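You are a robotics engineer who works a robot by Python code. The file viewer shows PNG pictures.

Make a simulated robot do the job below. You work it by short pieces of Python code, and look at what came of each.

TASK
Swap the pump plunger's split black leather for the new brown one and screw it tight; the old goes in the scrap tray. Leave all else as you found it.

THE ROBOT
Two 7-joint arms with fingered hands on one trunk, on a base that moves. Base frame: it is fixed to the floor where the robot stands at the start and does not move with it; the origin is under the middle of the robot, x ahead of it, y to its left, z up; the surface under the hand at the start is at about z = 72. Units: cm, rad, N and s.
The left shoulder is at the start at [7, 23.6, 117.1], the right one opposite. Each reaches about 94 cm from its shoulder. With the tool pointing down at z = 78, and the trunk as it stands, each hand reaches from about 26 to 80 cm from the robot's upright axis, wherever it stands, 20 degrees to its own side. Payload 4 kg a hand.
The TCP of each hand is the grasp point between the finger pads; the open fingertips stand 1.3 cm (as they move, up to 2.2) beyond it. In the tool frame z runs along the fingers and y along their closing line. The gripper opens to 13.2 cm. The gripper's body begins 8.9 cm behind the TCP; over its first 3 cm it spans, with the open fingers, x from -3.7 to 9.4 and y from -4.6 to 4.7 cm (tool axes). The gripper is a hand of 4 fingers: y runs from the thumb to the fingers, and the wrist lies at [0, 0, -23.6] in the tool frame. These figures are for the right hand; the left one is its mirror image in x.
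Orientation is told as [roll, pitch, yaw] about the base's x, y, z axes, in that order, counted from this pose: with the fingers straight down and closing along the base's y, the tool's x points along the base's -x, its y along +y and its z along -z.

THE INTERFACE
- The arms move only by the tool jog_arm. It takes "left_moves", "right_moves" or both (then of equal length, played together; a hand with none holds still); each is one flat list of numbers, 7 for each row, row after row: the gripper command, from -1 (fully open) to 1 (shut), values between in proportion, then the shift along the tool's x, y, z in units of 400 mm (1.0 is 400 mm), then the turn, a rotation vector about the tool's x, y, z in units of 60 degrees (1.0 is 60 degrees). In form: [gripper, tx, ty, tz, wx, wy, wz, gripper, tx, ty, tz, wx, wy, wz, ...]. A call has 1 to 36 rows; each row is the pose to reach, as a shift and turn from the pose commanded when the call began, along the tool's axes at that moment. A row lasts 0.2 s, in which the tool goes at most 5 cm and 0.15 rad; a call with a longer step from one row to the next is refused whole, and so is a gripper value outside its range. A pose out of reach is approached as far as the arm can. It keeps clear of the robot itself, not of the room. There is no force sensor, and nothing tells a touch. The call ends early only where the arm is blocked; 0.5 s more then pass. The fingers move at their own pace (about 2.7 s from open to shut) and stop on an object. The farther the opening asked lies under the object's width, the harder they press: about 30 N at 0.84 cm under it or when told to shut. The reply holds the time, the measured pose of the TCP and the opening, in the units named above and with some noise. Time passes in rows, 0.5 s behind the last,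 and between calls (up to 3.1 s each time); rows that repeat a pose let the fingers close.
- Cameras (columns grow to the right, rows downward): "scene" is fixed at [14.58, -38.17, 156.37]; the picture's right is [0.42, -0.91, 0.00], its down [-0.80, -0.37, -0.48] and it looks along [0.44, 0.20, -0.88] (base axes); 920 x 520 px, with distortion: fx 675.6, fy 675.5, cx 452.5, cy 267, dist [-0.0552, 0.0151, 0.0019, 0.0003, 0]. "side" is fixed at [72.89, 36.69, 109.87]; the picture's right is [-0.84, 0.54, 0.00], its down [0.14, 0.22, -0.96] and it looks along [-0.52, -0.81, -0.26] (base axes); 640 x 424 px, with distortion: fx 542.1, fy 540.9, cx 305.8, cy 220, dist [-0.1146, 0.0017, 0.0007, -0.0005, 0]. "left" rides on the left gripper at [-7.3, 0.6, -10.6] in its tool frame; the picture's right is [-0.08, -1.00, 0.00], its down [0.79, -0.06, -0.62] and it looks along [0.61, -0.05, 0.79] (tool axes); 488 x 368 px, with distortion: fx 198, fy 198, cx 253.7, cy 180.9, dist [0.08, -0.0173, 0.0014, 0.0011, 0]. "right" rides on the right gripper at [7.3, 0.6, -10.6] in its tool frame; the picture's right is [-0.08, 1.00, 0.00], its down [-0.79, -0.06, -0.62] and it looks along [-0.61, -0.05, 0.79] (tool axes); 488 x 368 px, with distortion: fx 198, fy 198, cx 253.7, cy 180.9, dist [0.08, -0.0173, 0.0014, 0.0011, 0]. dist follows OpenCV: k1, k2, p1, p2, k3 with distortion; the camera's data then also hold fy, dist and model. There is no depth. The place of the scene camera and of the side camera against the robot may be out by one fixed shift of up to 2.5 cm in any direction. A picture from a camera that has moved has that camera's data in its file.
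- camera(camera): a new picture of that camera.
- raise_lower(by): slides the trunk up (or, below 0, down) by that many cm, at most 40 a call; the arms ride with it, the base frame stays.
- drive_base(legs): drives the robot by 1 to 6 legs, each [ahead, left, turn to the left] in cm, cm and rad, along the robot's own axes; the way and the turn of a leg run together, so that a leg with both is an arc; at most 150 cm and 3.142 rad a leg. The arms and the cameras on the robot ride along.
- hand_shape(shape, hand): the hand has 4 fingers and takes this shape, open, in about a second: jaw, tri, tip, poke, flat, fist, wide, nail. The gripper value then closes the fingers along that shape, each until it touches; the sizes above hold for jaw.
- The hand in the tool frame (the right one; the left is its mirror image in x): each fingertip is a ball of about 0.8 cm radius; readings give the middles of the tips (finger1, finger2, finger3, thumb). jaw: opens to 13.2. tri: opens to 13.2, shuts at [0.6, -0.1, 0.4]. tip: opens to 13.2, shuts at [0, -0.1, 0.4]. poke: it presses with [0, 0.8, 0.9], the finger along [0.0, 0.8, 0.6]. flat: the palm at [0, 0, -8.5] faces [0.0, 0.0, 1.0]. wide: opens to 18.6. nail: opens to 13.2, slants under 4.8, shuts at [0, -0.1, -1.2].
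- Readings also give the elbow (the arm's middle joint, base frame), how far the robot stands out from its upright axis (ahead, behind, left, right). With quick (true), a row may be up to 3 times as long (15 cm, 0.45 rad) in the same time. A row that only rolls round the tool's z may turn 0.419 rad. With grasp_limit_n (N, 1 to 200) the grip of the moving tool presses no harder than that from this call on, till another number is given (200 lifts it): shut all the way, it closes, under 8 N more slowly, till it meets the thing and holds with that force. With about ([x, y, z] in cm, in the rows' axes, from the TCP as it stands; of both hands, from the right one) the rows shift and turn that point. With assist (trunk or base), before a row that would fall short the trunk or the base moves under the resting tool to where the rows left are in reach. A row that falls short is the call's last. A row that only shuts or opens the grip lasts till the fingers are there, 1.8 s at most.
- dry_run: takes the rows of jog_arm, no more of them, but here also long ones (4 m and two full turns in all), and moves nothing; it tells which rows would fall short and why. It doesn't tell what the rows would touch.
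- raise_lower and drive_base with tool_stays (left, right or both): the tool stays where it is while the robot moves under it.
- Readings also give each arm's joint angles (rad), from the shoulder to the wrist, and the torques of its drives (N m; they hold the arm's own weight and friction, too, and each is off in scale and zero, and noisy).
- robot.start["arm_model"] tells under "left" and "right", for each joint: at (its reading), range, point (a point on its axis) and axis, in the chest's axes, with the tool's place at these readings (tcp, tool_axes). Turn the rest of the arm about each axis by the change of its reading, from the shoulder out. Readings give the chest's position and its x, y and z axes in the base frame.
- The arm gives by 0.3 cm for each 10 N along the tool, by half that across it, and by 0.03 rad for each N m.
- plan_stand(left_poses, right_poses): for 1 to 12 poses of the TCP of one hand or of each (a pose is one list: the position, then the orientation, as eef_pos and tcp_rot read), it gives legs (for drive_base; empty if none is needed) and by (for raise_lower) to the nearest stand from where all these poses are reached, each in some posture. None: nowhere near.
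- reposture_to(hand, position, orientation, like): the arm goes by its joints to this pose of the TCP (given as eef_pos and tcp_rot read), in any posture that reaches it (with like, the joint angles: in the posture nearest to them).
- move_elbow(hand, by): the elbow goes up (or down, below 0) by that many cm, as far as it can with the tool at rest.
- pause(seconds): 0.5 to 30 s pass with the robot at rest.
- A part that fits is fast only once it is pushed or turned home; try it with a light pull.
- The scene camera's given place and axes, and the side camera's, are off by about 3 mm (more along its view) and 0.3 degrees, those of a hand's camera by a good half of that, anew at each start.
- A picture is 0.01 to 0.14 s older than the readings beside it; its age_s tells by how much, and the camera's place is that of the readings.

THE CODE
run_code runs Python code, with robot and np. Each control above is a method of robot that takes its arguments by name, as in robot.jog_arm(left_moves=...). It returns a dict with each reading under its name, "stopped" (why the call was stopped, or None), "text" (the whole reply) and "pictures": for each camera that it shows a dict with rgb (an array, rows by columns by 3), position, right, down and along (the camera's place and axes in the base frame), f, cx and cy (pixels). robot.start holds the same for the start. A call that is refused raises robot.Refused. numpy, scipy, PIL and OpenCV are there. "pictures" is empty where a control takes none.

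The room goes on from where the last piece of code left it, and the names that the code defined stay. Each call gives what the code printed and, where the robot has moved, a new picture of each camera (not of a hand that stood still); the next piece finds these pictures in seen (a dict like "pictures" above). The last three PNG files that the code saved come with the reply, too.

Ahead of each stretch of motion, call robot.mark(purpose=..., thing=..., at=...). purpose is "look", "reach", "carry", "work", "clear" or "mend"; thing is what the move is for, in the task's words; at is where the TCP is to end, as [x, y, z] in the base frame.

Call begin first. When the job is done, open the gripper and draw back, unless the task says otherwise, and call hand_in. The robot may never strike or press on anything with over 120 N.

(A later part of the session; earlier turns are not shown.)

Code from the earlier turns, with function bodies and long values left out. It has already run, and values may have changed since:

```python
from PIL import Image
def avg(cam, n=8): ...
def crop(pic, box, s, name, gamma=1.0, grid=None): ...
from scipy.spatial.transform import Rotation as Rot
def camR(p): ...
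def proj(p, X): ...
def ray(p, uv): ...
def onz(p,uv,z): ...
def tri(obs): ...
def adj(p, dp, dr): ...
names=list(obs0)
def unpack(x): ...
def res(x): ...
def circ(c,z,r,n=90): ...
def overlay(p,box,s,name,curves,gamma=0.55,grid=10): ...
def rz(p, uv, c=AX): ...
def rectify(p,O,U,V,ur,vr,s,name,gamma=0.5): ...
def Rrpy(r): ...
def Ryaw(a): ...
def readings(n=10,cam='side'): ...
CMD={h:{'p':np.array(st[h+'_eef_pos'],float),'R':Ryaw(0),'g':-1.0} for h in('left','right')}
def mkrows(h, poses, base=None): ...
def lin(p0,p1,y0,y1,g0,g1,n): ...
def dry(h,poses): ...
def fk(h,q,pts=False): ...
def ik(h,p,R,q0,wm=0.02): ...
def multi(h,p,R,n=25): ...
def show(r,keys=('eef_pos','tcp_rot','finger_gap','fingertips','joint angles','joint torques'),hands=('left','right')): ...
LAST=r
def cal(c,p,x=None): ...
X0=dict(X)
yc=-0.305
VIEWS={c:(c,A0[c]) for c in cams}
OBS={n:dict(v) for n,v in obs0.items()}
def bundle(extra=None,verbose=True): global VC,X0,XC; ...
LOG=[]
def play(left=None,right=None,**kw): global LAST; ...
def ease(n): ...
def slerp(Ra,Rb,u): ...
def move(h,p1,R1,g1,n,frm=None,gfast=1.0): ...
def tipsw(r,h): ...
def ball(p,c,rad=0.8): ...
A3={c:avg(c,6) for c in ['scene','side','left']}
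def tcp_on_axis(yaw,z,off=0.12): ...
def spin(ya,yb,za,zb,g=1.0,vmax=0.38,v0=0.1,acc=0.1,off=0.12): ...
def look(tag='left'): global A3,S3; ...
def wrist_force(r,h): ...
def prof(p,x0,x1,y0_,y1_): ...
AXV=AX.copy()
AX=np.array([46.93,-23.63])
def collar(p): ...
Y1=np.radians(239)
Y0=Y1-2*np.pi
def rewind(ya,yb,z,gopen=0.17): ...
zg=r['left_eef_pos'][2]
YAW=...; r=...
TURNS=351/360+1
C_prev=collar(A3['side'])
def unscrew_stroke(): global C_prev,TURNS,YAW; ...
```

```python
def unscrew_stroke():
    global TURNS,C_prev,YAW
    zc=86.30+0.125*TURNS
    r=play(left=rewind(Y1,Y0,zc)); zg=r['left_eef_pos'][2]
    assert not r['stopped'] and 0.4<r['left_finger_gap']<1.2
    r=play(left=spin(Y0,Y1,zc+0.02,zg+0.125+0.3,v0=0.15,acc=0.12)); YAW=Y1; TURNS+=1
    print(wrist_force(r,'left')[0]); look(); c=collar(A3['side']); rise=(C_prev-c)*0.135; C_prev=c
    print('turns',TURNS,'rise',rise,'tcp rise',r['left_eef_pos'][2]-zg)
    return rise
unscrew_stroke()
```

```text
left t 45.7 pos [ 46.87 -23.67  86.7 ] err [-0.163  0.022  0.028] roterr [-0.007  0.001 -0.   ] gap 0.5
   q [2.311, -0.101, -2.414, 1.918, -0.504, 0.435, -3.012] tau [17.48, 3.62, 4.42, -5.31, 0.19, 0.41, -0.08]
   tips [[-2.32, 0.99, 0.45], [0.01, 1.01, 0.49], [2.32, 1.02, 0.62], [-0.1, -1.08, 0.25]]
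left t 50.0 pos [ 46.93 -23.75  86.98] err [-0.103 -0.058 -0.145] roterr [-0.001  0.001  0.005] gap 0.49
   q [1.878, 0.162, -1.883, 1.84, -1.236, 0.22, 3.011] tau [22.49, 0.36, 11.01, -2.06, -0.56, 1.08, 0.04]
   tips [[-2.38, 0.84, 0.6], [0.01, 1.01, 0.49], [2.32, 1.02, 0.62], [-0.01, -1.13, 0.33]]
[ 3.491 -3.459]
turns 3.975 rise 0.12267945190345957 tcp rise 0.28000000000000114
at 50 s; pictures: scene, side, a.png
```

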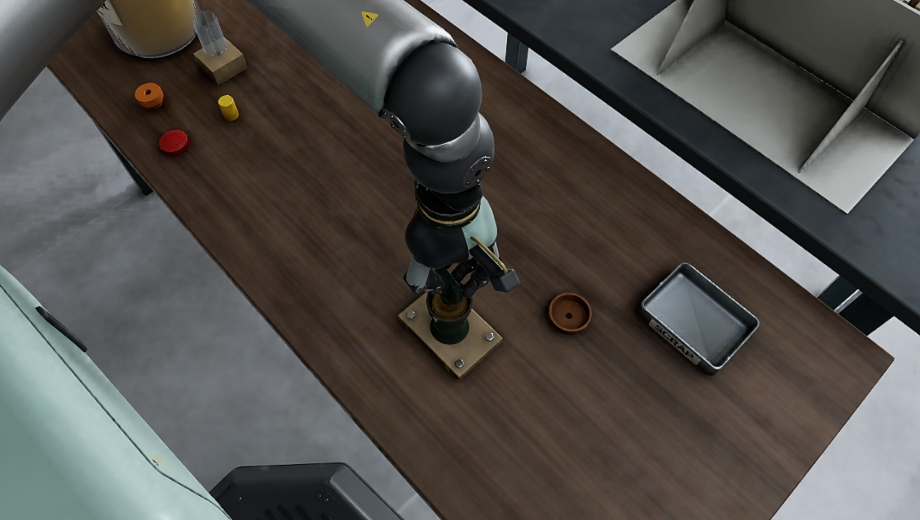

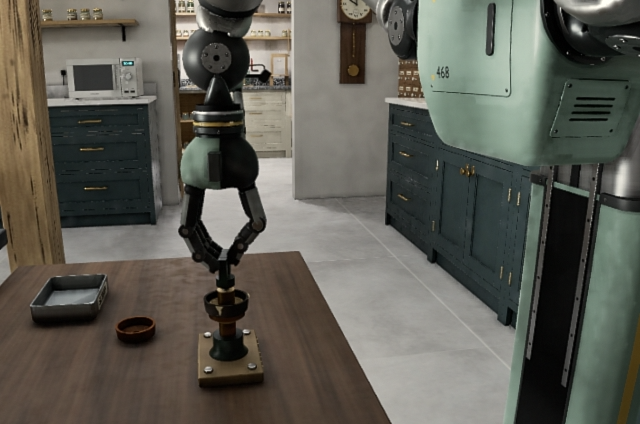

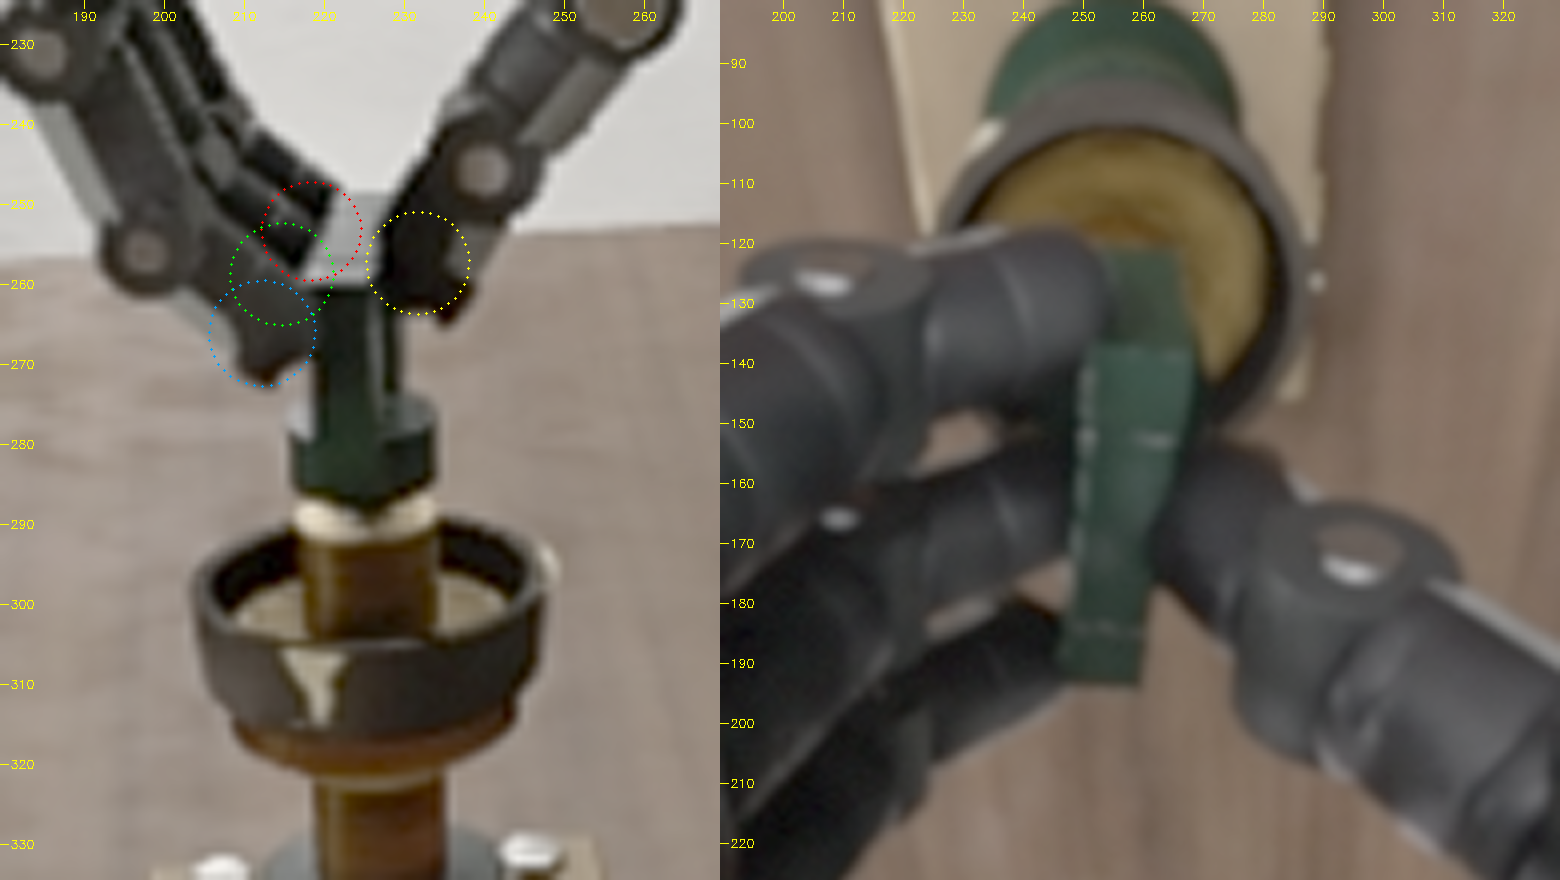

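```python
for k in range(2):
    rise=unscrew_stroke()
    if not 0.07<rise<0.18: break
```

```text
left t 57.7 pos [ 46.92 -23.78  86.94] err [-0.113 -0.088  0.143] roterr [ 0.001  0.002 -0.   ] gap 0.57
   q [2.314, -0.106, -2.416, 1.913, -0.499, 0.447, -3.011] tau [17.28, 4.97, 4.08, -4.67, 0.19, 0.48, -0.01]
   tips [[-2.38, 0.84, 0.6], [0.01, 1.01, 0.49], [2.35, 1.04, 0.49], [-0.01, -1.13, 0.33]]
left t 61.9 pos [ 46.85 -23.71  87.58] err [-0.183 -0.018  0.215] roterr [ 0.     0.002 -0.   ] gap 0.61
   q [1.89, 0.164, -1.878, 1.841, -1.239, 0.237, 3.005] tau [20.57, 1.44, 8.62, -2.73, -0.07, 0.06, -0.03]
   tips [[-2.38, 0.84, 0.6], [0.01, 1.01, 0.49], [2.35, 1.04, 0.49], [0.04, -1.08, 0.29]]
[ 0.144 -0.308]
turns 4.975 rise 0.7453159583425378 tcp rise 0.6400000000000006
at 62 s; pictures: scene, left, side, a.png
```

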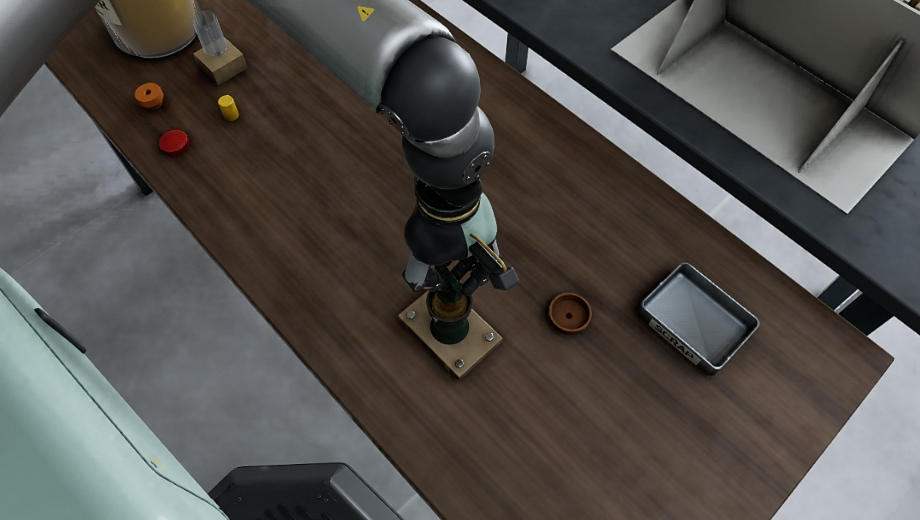

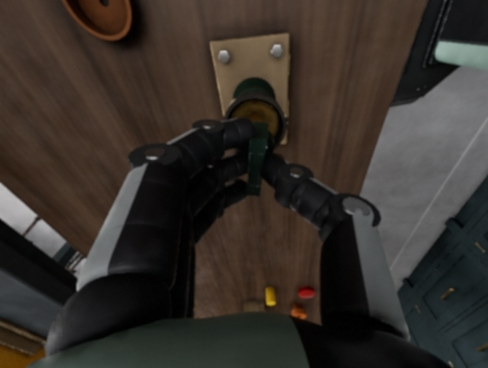

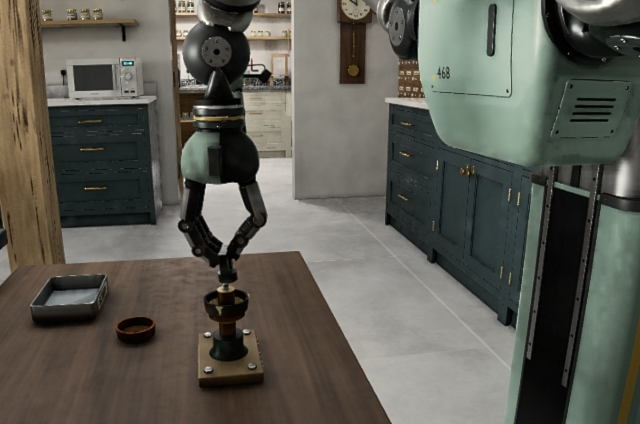

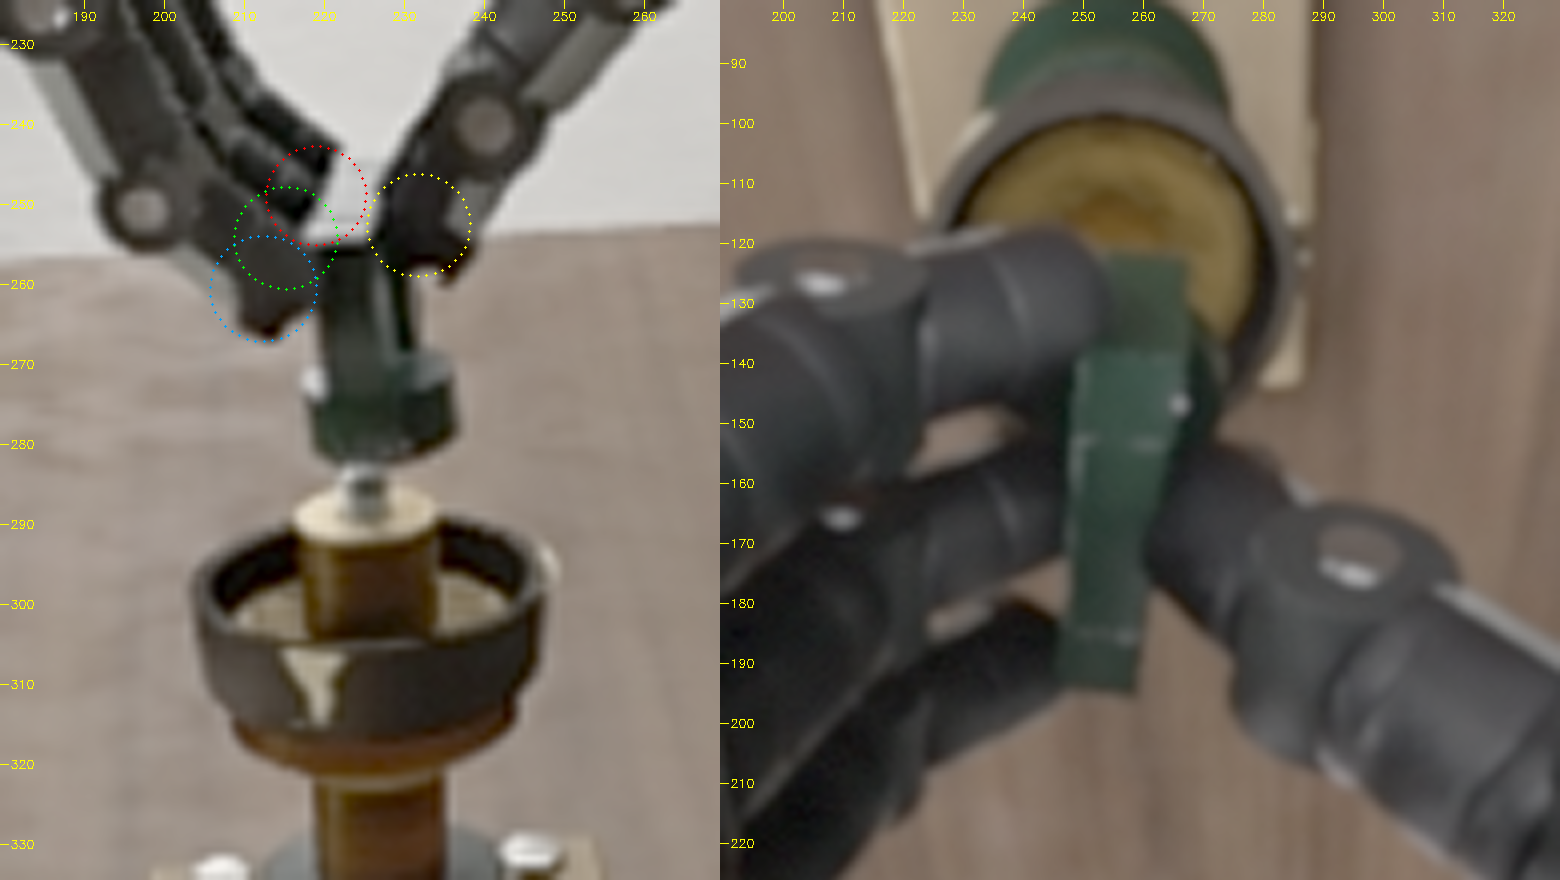

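```python
FREE={'r':LOG[-1],'pics':A3,'cmd':dict(CMD['left'])}
PARK=np.array([46.0,-1.0,94.0])
r=dry('left',move('left',CMD['left']['p']+[0,0,4],CMD['left']['R'],1,2)+move('left',PARK,Ryaw(Y1),1,8,frm=(1,CMD['left']['p']+[0,0,4],CMD['left']['R'])))
yr=np.radians(67.8)
TR=np.array([62.1,-53.3,75.0]); NEW=np.array([55.43,-37.48]); FS=np.array([44.,-38.])
CMD['right']['p']=np.array(LAST['right_eef_pos'],float); CMD['right']['R']=Rrpy(LAST['right_tcp_rot'])
print(LAST['right_eef_pos'],LAST['right_tcp_rot'],LAST['right_joint angles'])
q=[46.9,-36,88]
r=dry('right',lin(CMD['right']['p'],q,yc,yr,-1,0,10)+lin(q,[44,-38,75],yr,yr,0,0,4)+lin([44,-38,85],TR+[0,0,5],yr,yr,0,0,5)+[(0,TR,Ryaw(yr))]+lin(TR+[0,0,5],[55.4,-37.5,73.7],yr,yr,0,0,5))
sx,sy,hd=4.39,-8.99,-0.302
C=np.array(LAST['chest axes']).T; c=np.array(LAST['chest position'])
for p in ([46.9,-23.6,87],[46.9,-23.6,81],[44,-38,75],TR,[55.4,-37.5,73.7]):
    for qq,mg in multi('right',C.T@(np.array(p)-c),C.T@Ryaw(yr),12): print(p,np.round(qq,2),round(mg,2),np.round(C@fk('right',qq,True)[2][3]+c))
```

```text
every row is in reach
left fingertips at the last pose, as now bent (base frame): [[45.5, -3.4, 93.6], [46.7, -1.5, 93.5], [47.9, 0.5, 93.5], [44.9, -0.4, 93.7]]
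[26.68, -67.24, 96.57] [0.002, 0.003, -0.305] [-0.033, 2.051, 0.002, 2.033, -1.311, 0.408, 0.525]
right hand would fall short: row 10, 11, 12, 13, 14, 15, 16, 17, 18, 19, 20, 21, 22, 23, 24, 25 (row 10: joint 1, 2 at its end (1 is at the shoulder); short by 3.0 cm and 0.105 rad; another posture of the arm reaches the last pose; with assist the robot looks for a place from which the rows are in reach)
right fingertips at the last pose, as now bent (base frame): [[47.7, -36.7, 73.2], [48.6, -34.5, 73.2], [49.4, -32.4, 73.2], [62.4, -40.2, 73.4]]
[46.9, -23.6, 87] [ 2.    0.17 -2.04  1.89 -1.07  0.28  0.21] 0.39 [ 34. -46. 130.]
[46.9, -23.6, 81] [ 1.84  0.16 -2.05  1.84 -1.08  0.15  0.16] 0.38 [ 35. -46. 125.]
[44, -38, 75] [ 1.67  0.56 -2.06  1.9  -1.13 -0.05 -0.18] 0.34 [ 29. -58. 119.]
[ 62.1 -53.3  75. ] [ 1.55  0.26 -2.1   0.72 -1.18  0.38 -0.94] 0.29 [ 35. -50. 115.]
[ 62.1 -53.3  75. ] [ 0.78  0.03 -0.14  1.    0.55 -1.8   2.77] 0.21 [ 29. -42.  94.]
[ 62.1 -53.3  75. ] [ 1.56 -0.22  2.12  0.73  1.17  0.39  1.06] 0.18 [ 38. -39. 115.]
[55.4, -37.5, 73.7] [ 1.61  0.32 -2.04  1.39 -1.12  0.11 -0.4 ] 0.34 [ 34. -52. 117.]
[55.4, -37.5, 73.7] [ 0.51  0.05 -0.52  1.48  0.71 -2.01  3.  ] 0.0 [ 22. -39.  88.]
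at 62 s; pictures: scene, side
```

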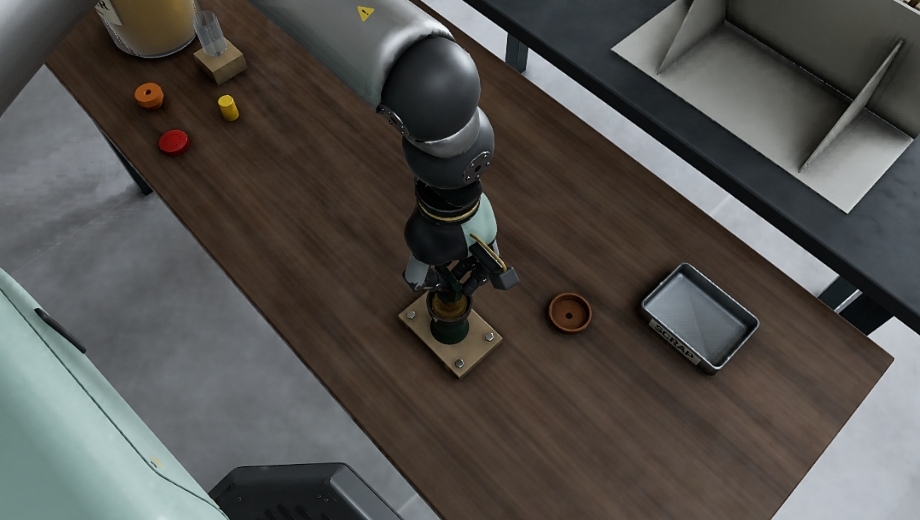

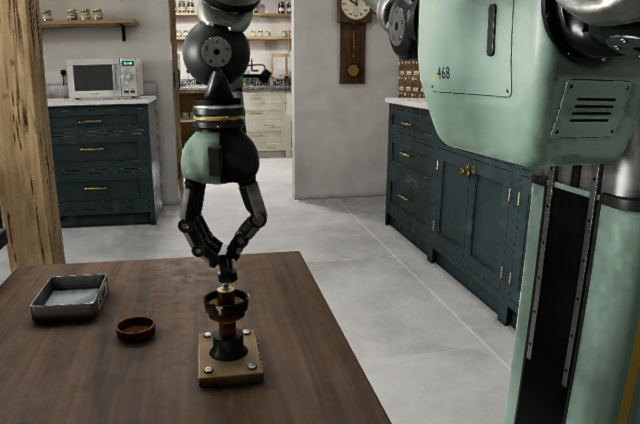

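```python
def smooth_path(h,way,R1,g,step=3.2,frm=None,nmin=3,rot_from=0.0):
    # a flowing path through the waypoints (corners rounded), eased at both ends
    g0,p0,Ra=frm if frm else (CMD[h]['g'],CMD[h]['p'],CMD[h]['R'])
    Pn=[np.array(p0,float)]+[np.array(w,float) for w in way]
    for _ in range(4):
        Q=[Pn[0]]
        for i in range(1,len(Pn)-1):
            a,b,c=Pn[i-1],Pn[i],Pn[i+1]
            Q+=[b+(a-b)*min(0.25,2.0/np.linalg.norm(a-b)), b+(c-b)*min(0.25,2.0/np.linalg.norm(c-b))]
        Pn=Q+[Pn[-1]]
    Pn=np.array(Pn); sl=np.r_[0,np.cumsum(np.linalg.norm(np.diff(Pn,axis=0),axis=1))]
    ang=np.linalg.norm(Rot.from_matrix(R1@Ra.T).as_rotvec())
    n=int(max(nmin,np.ceil(sl[-1]/step*1.35),np.ceil(ang/0.14*1.35/(1-rot_from))))
    t=np.arange(1,n+1)/n; u=t*0.35+0.65*(3*t**2-2*t**3)
    return [(g0+(g-g0)*min(1,1.5*tt),np.array([np.interp(k*sl[-1],sl,Pn[:,j]) for j in range(3)]),slerp(Ra,R1,np.clip((k-rot_from)/(1-rot_from),0,1))) for tt,k in zip(t,u)]
robot.mark(purpose='carry',thing='wing nut (hold it aside)',at=PARK.tolist())
r=play(left=smooth_path('left',[CMD['left']['p']+[0,0,4.5],PARK],Ryaw(Y1),1.0))
qa=np.array(LAST['right_joint angles']); qb=np.array([2.13,0.17,-2.04,1.9,-1.07,0.4,0.22])
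for u in np.linspace(0,1,9):
    T,RT,Pp,Z=fk('right',qa+(qb-qa)*u,True); print(np.round(C@T+c,1),np.round((C@RT)[:,2],2),np.round(C@Pp[3]+c))
A4={c_:avg(c_,12) for c_ in ['scene','side','left']}
Image.fromarray(np.hstack([crop(A4['side'],(195,270,255,335),12,None,0.5,10),crop(A4['scene'],(418,270,483,335),12,None,0.5,10)])).save('a.png')
```

```text
left t 64.6 pos [45.7  -1.02 93.94] err [-0.3  -0.02 -0.06] roterr [-0.005  0.005 -0.001] gap 0.6
   q [2.217, 0.822, -2.004, 2.423, -1.283, 0.323, 2.889] tau [14.14, -4.0, 7.55, -3.85, 0.12, 0.07, -0.1]
   tips [[-2.28, 1.0, 0.5], [0.01, 1.01, 0.49], [2.35, 1.04, 0.49], [0.04, -1.08, 0.29]]
[ 26.6 -66.9  96.6] [ 0.  0. -1.] [ -2. -64. 133.]
[ 27.8 -63.9  92.1] [ 0.14  0.22 -0.97] [ -5. -66. 125.]
[ 32.5 -57.3  88.9] [ 0.24  0.42 -0.87] [ -4. -68. 117.]
[ 38.5 -48.1  88.2] [ 0.24  0.59 -0.77] [  2. -68. 111.]
[ 43.3 -37.9  89.8] [ 0.16  0.69 -0.71] [ 10. -67. 109.]
[ 45.3 -28.5  91.8] [ 0.03  0.69 -0.73] [ 19. -64. 112.]
[ 45.4 -22.1  92.5] [-0.07  0.56 -0.83] [ 27. -60. 118.]
[ 45.4 -20.5  91.8] [-0.08  0.31 -0.95] [ 31. -54. 126.]
[ 47.3 -24.2  91.9] [ 0.01 -0.02 -1.  ] [ 32. -46. 134.]
at 65 s; pictures: scene, left, side, a.png
```

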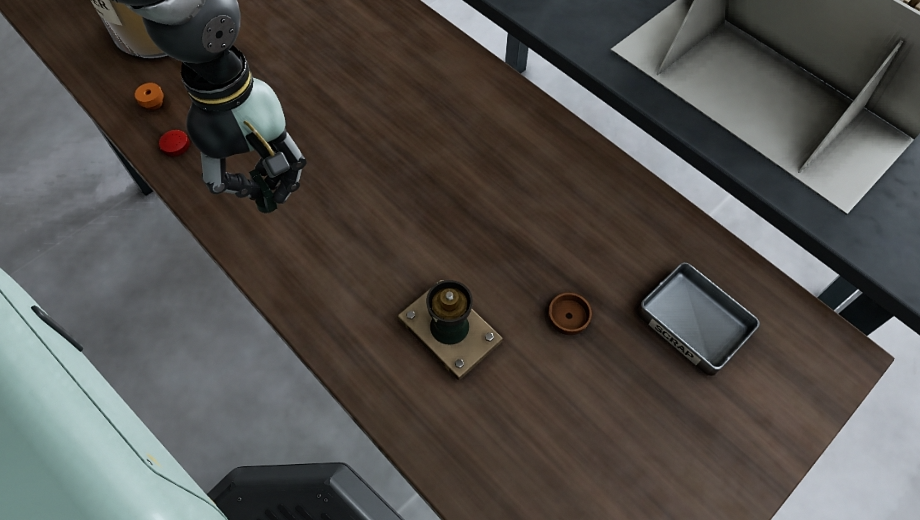

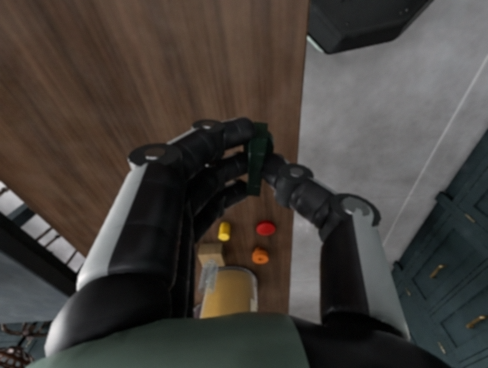

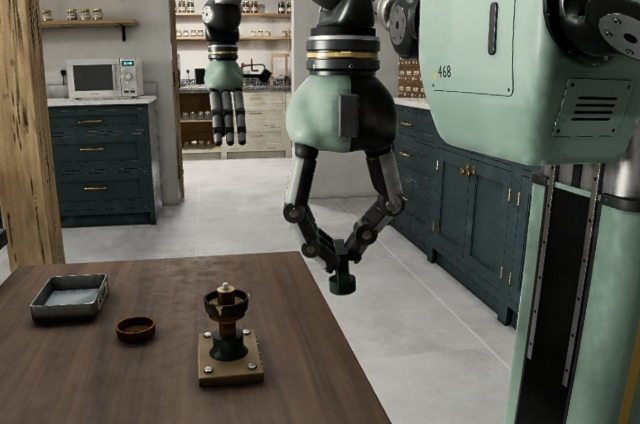

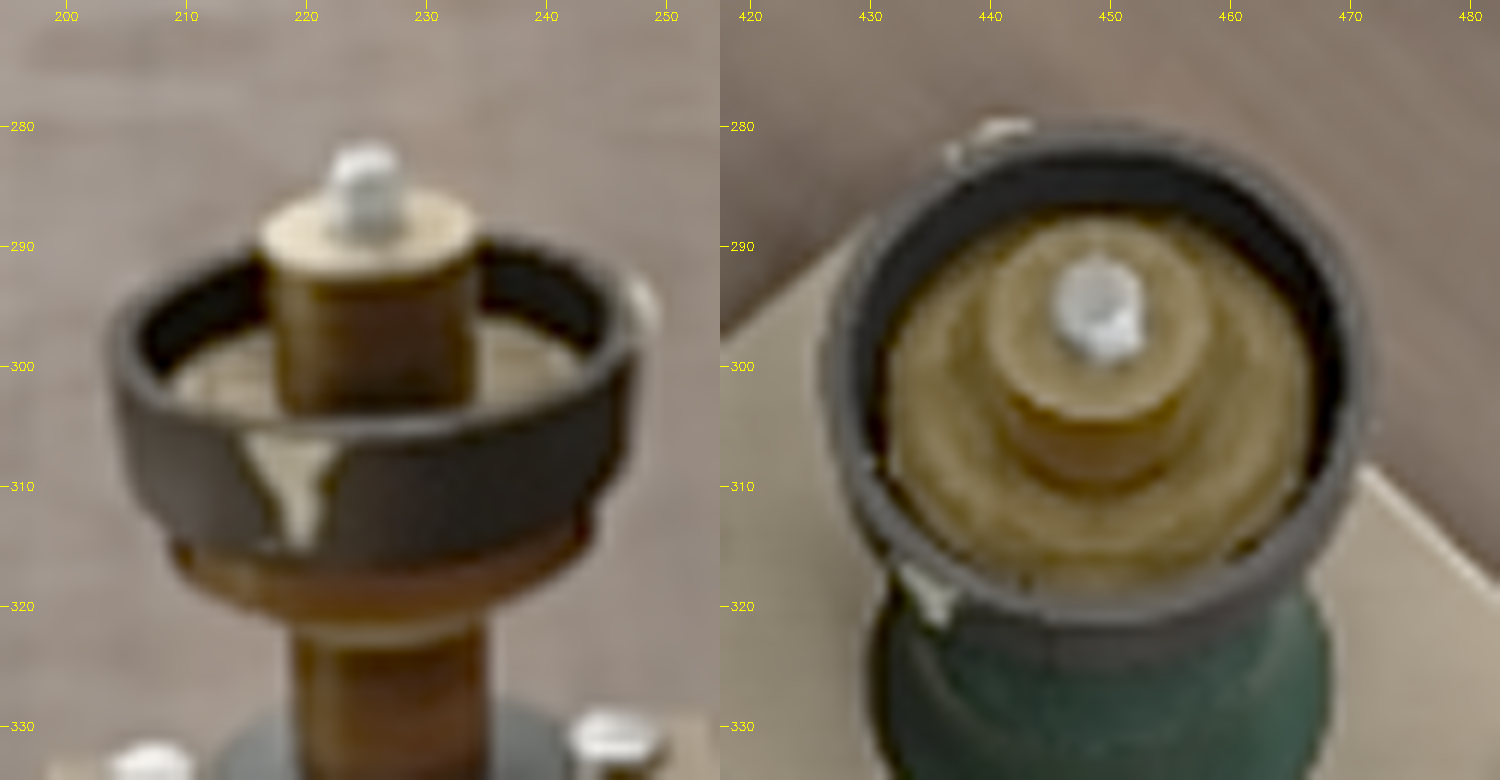

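```python
S4=cal('side',A4['side']); C4=cal('scene',A4['scene'])
print('stud tip',tri([(S4,(224.8,282.6)),(C4,(449.0,294.0))]),'boss top',tri([(S4,(225.2,288.6)),(C4,(449.1,296.0))]),'rim',tri([(S4,(225.5,297.3)),(C4,(449.1,300.4))]))
robot.mark(purpose='reach',thing='brass follower on the plunger',at=[46.87,-23.64,82.65])
r=robot.hand_shape(shape='tip',hand='right'); print(r['right_fingertips'],r['right_finger_gap'])
r=robot.reposture_to(hand='right',position=[46.87,-24.5,94.0],orientation=[0,0,float(yr)],like=[2.15,0.17,-2.04,1.9,-1.07,0.42,0.22])
print(r['text']); LAST=r
CMD['right']={'p':np.array([46.87,-24.5,94.0]),'R':Ryaw(yr),'g':-1.0}
```

```text
stud tip [ 46.79  -23.691  83.238] boss top [ 46.852 -23.629  82.461] rim [ 46.856 -23.632  81.252]
[[2.32, 10.02, -0.9], [0.01, 7.34, 0.53], [-2.28, 10.01, -1.02], [0.07, -7.53, 0.39]] 13.2
time_s: 71.4
left_eef_pos: [45.66, -0.88, 93.93]
left_tcp_rot: [-0.002, -0.007, -2.113]
left_finger_gap: 0.59
left_shape: jaw
left_fingertips: [[-2.29, 0.87, 0.53], [0.01, 1.01, 0.49], [2.35, 1.04, 0.49], [-0.01, -1.22, 0.29]]
left_joint angles: [2.231, 0.815, -2.014, 2.426, -1.272, 0.33, 2.894]
left_joint torques: [14.61, -3.16, 7.69, -3.47, 0.1, -0.02, -0.07]
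left_elbow: [45.44, 27.06, 131.85]
right_eef_pos: [46.83, -24.56, 93.92]
right_tcp_rot: [0.0, 0.002, 1.186]
right_finger_gap: 13.2
right_shape: tip
right_fingertips: [[2.33, 10.27, -1.18], [0.01, 7.34, 0.53], [-2.29, 10.26, -1.21], [0.07, -7.53, 0.39]]
right_joint angles: [2.149, 0.218, -1.984, 1.929, -1.115, 0.429, 0.201]
right_joint torques: [18.52, 3.05, 6.13, -3.74, -0.16, -0.16, 0.03]
right_elbow: [30.81, -47.26, 134.83]
trunk travel left (down, up): [-65.0, 29.0]
robot x, y, heading: [4.39, -8.99, -0.302]
stands out: [54.0, 28.8, 54.8, 35.1]
chest position: [4.7, -9.18, 116.92]
chest axes: [[0.9537, -0.3009, -0.0033], [0.3009, 0.9537, -0.0009], [0.0034, -0.0002, 1.0]]
at 71 s; pictures: scene, right, side
```

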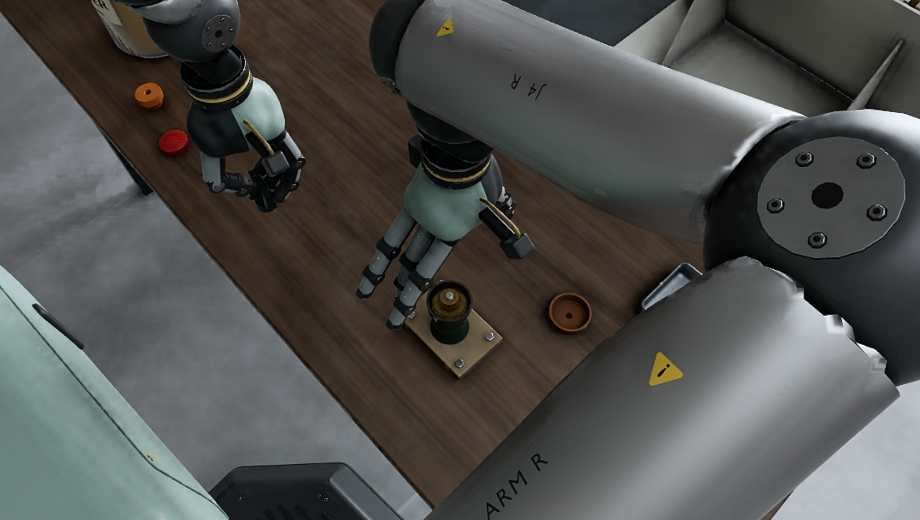

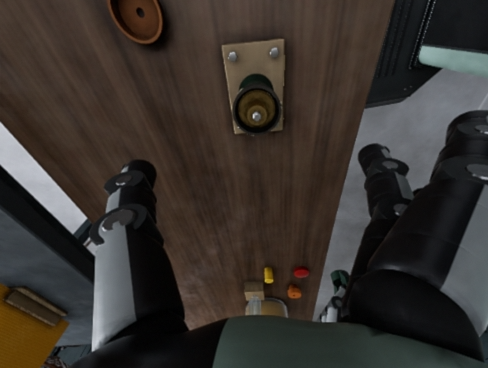

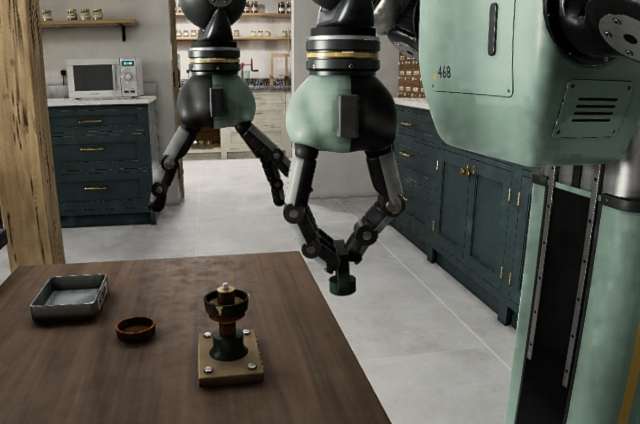

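```python
A5={c_:avg(c_,10) for c_ in ['right']}
R5=cal('right',A5['right'])
X0['tip']=np.array([46.85,-23.64,83.22])
a=overlay(R5,(215,30,295,145),8,None,[np.array([X0[n] for n in names+['tip']]),circ(AXV,81.27,2.85),circ(AXV,82.46,1.08)],0.5)
b=overlay(R5,(100,0,175,60),8,None,[np.array([X0[n] for n in names]),circ(X0['rim'],73.72,2.87)],0.5)
b=np.vstack([b,np.zeros((a.shape[0]-b.shape[0],b.shape[1],3),np.uint8)])
Image.fromarray(np.hstack([a,b])).save('a.png')
print({n:np.round(proj(R5,X0[n])[0],1).tolist() for n in names+['tip']})
```

```text
{'A': [275.3, 123.8], 'B': [275.2, 52.1], 'C': [233.7, 56.3], 'D': [241.7, 126.0], 'cA': [282.6, 129.8], 'cB': [284.7, 38.6], 'cC': [222.6, 44.4], 'cD': [235.2, 133.4], 'hole': [141.4, 11.6], 'rim': [137.3, 11.4], 'wL': [259.5, 150.8], 'wR': [256.9, 108.1], 'tip': [257.5, 117.7]}
at 71 s; pictures: a.png
```

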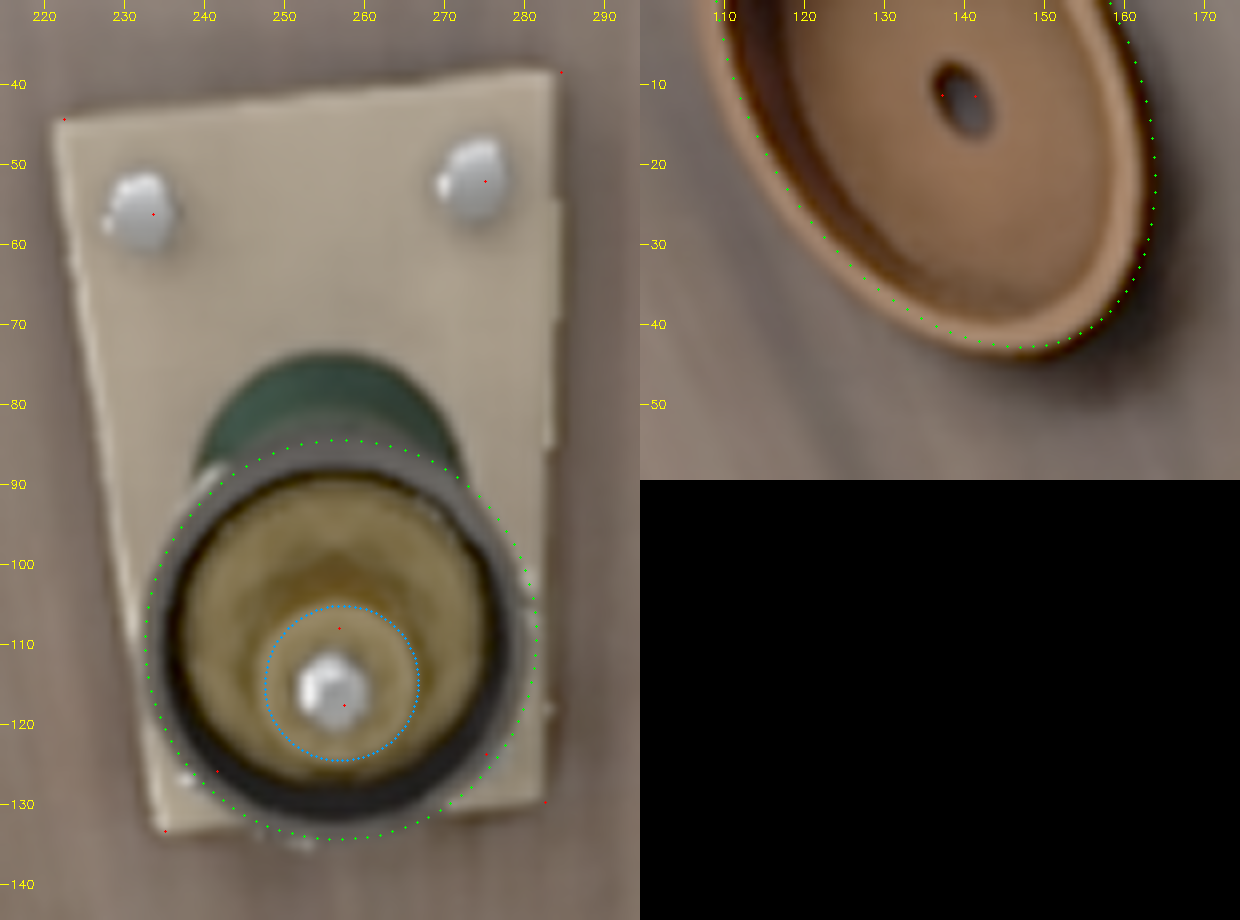

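```python
VIEWS['R5']=('right',A5['right'])
for n,uv in {'B':(274.1,52.2),'C':(232.3,56.2),'cB':(283.8,38.0),'cC':(221.0,44.5),'cA':(282.5,129.4),'cD':(234.0,133.6),'hole':(139.8,12.0)}.items(): OBS[n]['R5']=uv
OBS['tip']={'R5':(256.6,117.2),'scene':(449.0,294.0),'side':(224.9,282.7)}
del OBS['stud']
bundle()
AXV=np.array([46.86,-23.63])
Rr=Ryaw(yr)
def over(c,z,off=0.1,R=None): 
    R=Rr if R is None else R
    return np.array([c[0],c[1],z])+off*R[:,1]
r=play(right=move('right',over(AXV,85.2),Rr,0.56,10,gfast=2.0))
def lookR(box=(180,245,270,335),hb=(190,80,330,200),cur=None,n=6):
    global B,SB,RB,CB
    B={c_:avg(c_,n) for c_ in ['scene','side','right']}
    SB=cal('side',B['side']); RB=cal('right',B['right']); CB=cal('scene',B['scene'])
    tp=tipsw(LAST,'right')
    a=overlay(SB,box,8,None,[ball(SB,c_) for c_ in tp]+(cur or []),0.5)
    b=overlay(RB,hb,6,None,cur or [],0.5)
    hh=max(a.shape[0],b.shape[0]); pad=lambda m:np.vstack([m,np.zeros((hh-m.shape[0],m.shape[1],3),np.uint8)])
    Image.fromarray(np.hstack([pad(a),pad(b)])).save('a.png')
lookR(cur=[circ(AXV,82.46,1.08,40),circ(AXV,81.27,2.85,60)])
```

```text
cost 14.5 shift [-0.319 -0.903 -0.543]
[[ 0.021  0.082 -0.077  0.001  0.     0.001]
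 [-0.047  0.062 -0.063  0.002 -0.001 -0.   ]
 [-0.092  0.117  0.09   0.001  0.    -0.001]
 [ 0.09   0.065  0.045  0.001 -0.    -0.001]]
A [ 46.143 -18.268  73.903] 0.5
B [ 42.585 -26.995  73.905] 0.3
C [ 47.581 -29.013  73.91 ] 0.2
D [ 51.137 -20.367  73.9  ] 0.2
cA [ 45.461 -16.624  73.5  ] 0.5
cB [ 40.972 -27.693  73.502] 0.6
cC [ 48.277 -30.674  73.503] 0.4
cD [ 52.835 -19.579  73.501] 0.6
hole [ 55.419 -37.431  72.686] 0.2
rim [ 55.406 -37.426  73.794] 0.5
wL [ 47.671 -21.601  86.669] 0.2
wR [ 46.039 -25.596  86.673] 0.2
tip [ 46.812 -23.682  83.282] 0.2
centre [ 46.862 -23.661  73.905] [ 46.886 -23.642  73.501] [ 46.855 -23.598  86.671]
right t 73.9 pos [ 46.39 -23.42  85.24] err [-0.377  0.172  0.04 ] roterr [-0.004  0.002  0.003] gap 3.03
   q [1.99, 0.154, -2.066, 1.911, -1.04, 0.251, 0.23] tau [18.65, 3.15, 6.2, -2.42, -0.1, -0.14, 0.01]
   tips [[2.27, 10.37, -1.28], [-0.05, 1.84, 0.34], [-2.38, 10.25, -1.24], [0.0, -2.69, 0.37]]
at 74 s; pictures: scene, right, side, a.png
```

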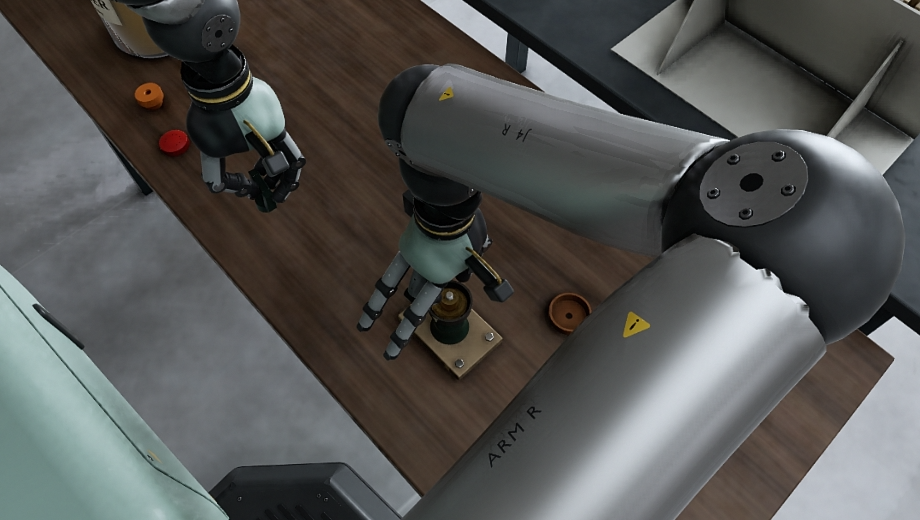

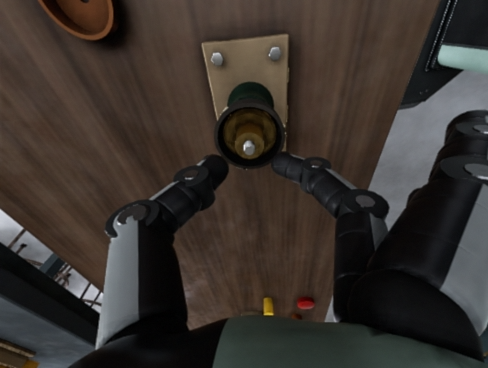

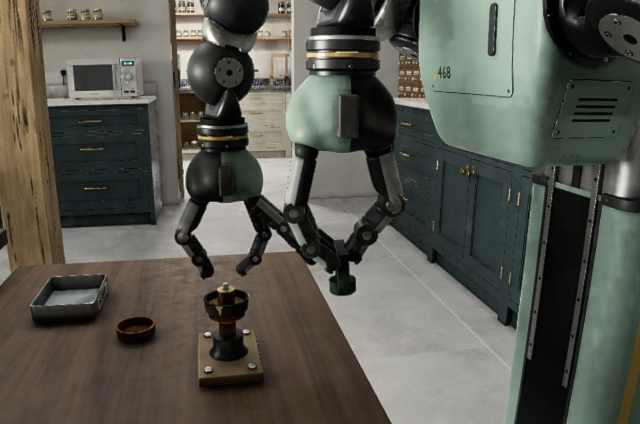

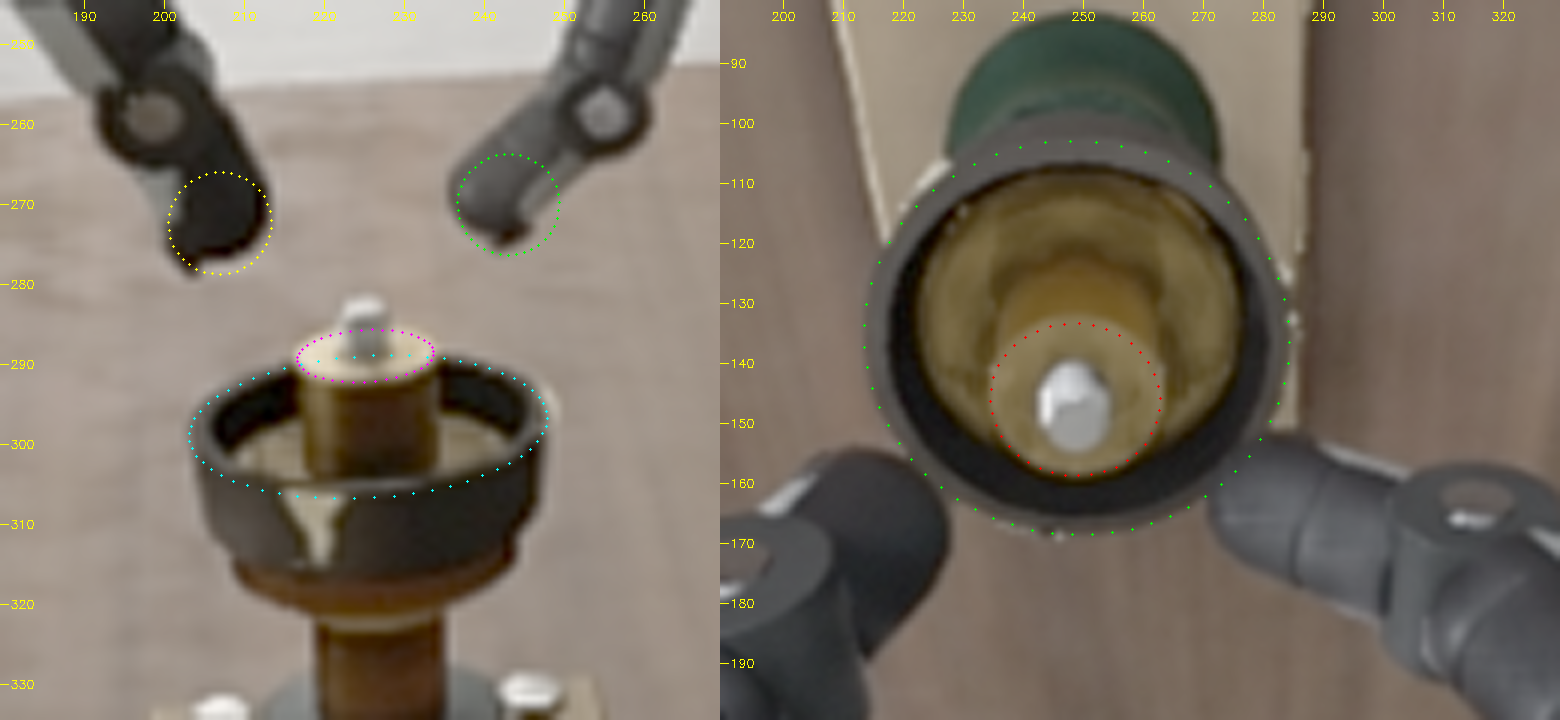

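```python
def meas(h): return np.array(LAST[h+'_eef_pos'],float)
def rel(h,target):  # command that should bring the measured TCP to the target
    return CMD[h]['p']+np.array(target)-meas(h)
pg=rel('right',over(AXV,82.55,0.3))
ps=move('right',pg,Rr,0.61,4,gfast=3)+[(1.0,pg,Rr)]*2
r=play(right=ps,grasp_limit_n=12)
print(wrist_force(r,'right')[0])
lookR(cur=[circ(AXV,82.46,1.08,40)])
```

```text
right t 76.7 pos [ 46.89 -23.62  82.36] err [-0.07   0.069 -0.15 ] roterr [-0.002  0.001  0.003] gap 1.76
   q [1.929, 0.138, -2.101, 1.873, -1.018, 0.202, 0.206] tau [19.99, 2.92, 6.48, -2.83, -0.16, -0.33, 0.0]
   tips [[2.29, 8.49, -0.01], [0.04, 1.6, 0.5], [-2.32, 8.46, 0.03], [0.01, -1.8, 0.3]]
[-1.281  0.758]
at 77 s; pictures: scene, right, side, a.png
```

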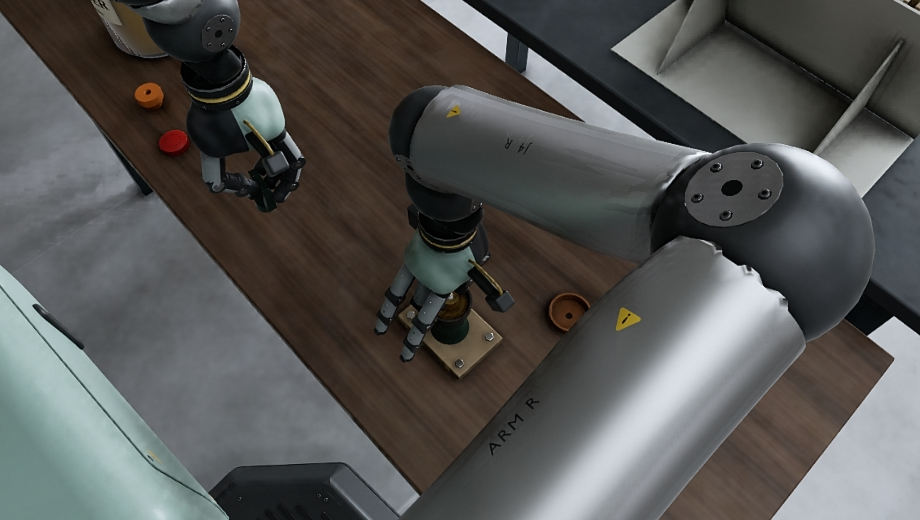

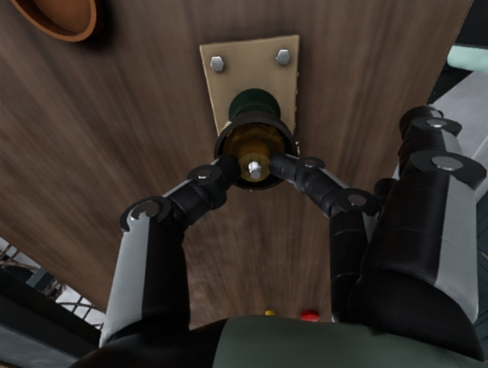

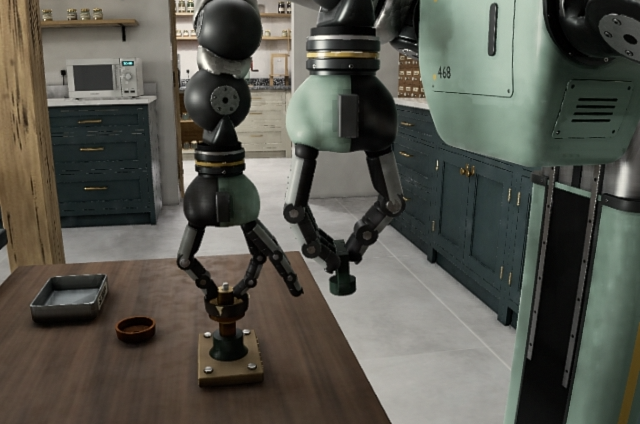

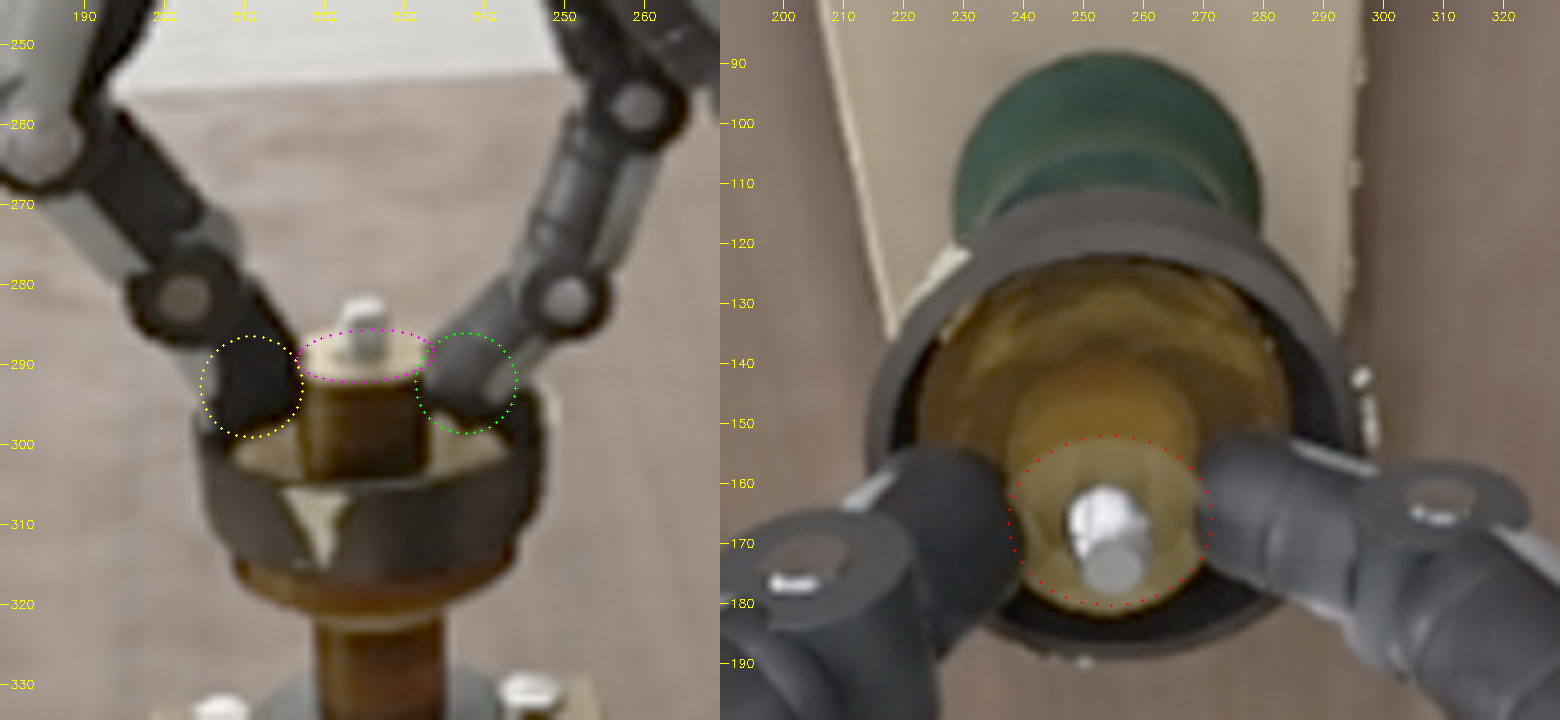

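```python
FGRIP={'r':LOG[-1],'pics':B,'cmd':dict(CMD['right'])}
robot.mark(purpose='carry',thing='brass follower (lift off and set aside)',at=[44.0,-38.0,74.5])
p0=CMD['right']['p']+np.array([-0.06,0.05,0])
ps=[(1.0,p0+[0,0,dz],Rr) for dz in (0.3,0.9,1.7,2.6,3.5,4.3,4.8)]
r=play(right=ps)
lookR(box=(180,225,270,335))
```

```text
right t 78.6 pos [ 46.77 -23.68  87.4 ] err [-0.13  -0.041  0.09 ] roterr [-0.002  0.001  0.003] gap 1.76
   q [2.021, 0.166, -2.046, 1.911, -1.058, 0.29, 0.223] tau [19.51, 2.25, 6.54, -3.11, -0.2, -0.01, -0.04]
   tips [[2.3, 7.77, 0.34], [0.04, 1.6, 0.5], [-2.35, 7.84, 0.25], [0.01, -1.8, 0.3]]
at 79 s; pictures: scene, right, side, a.png
```

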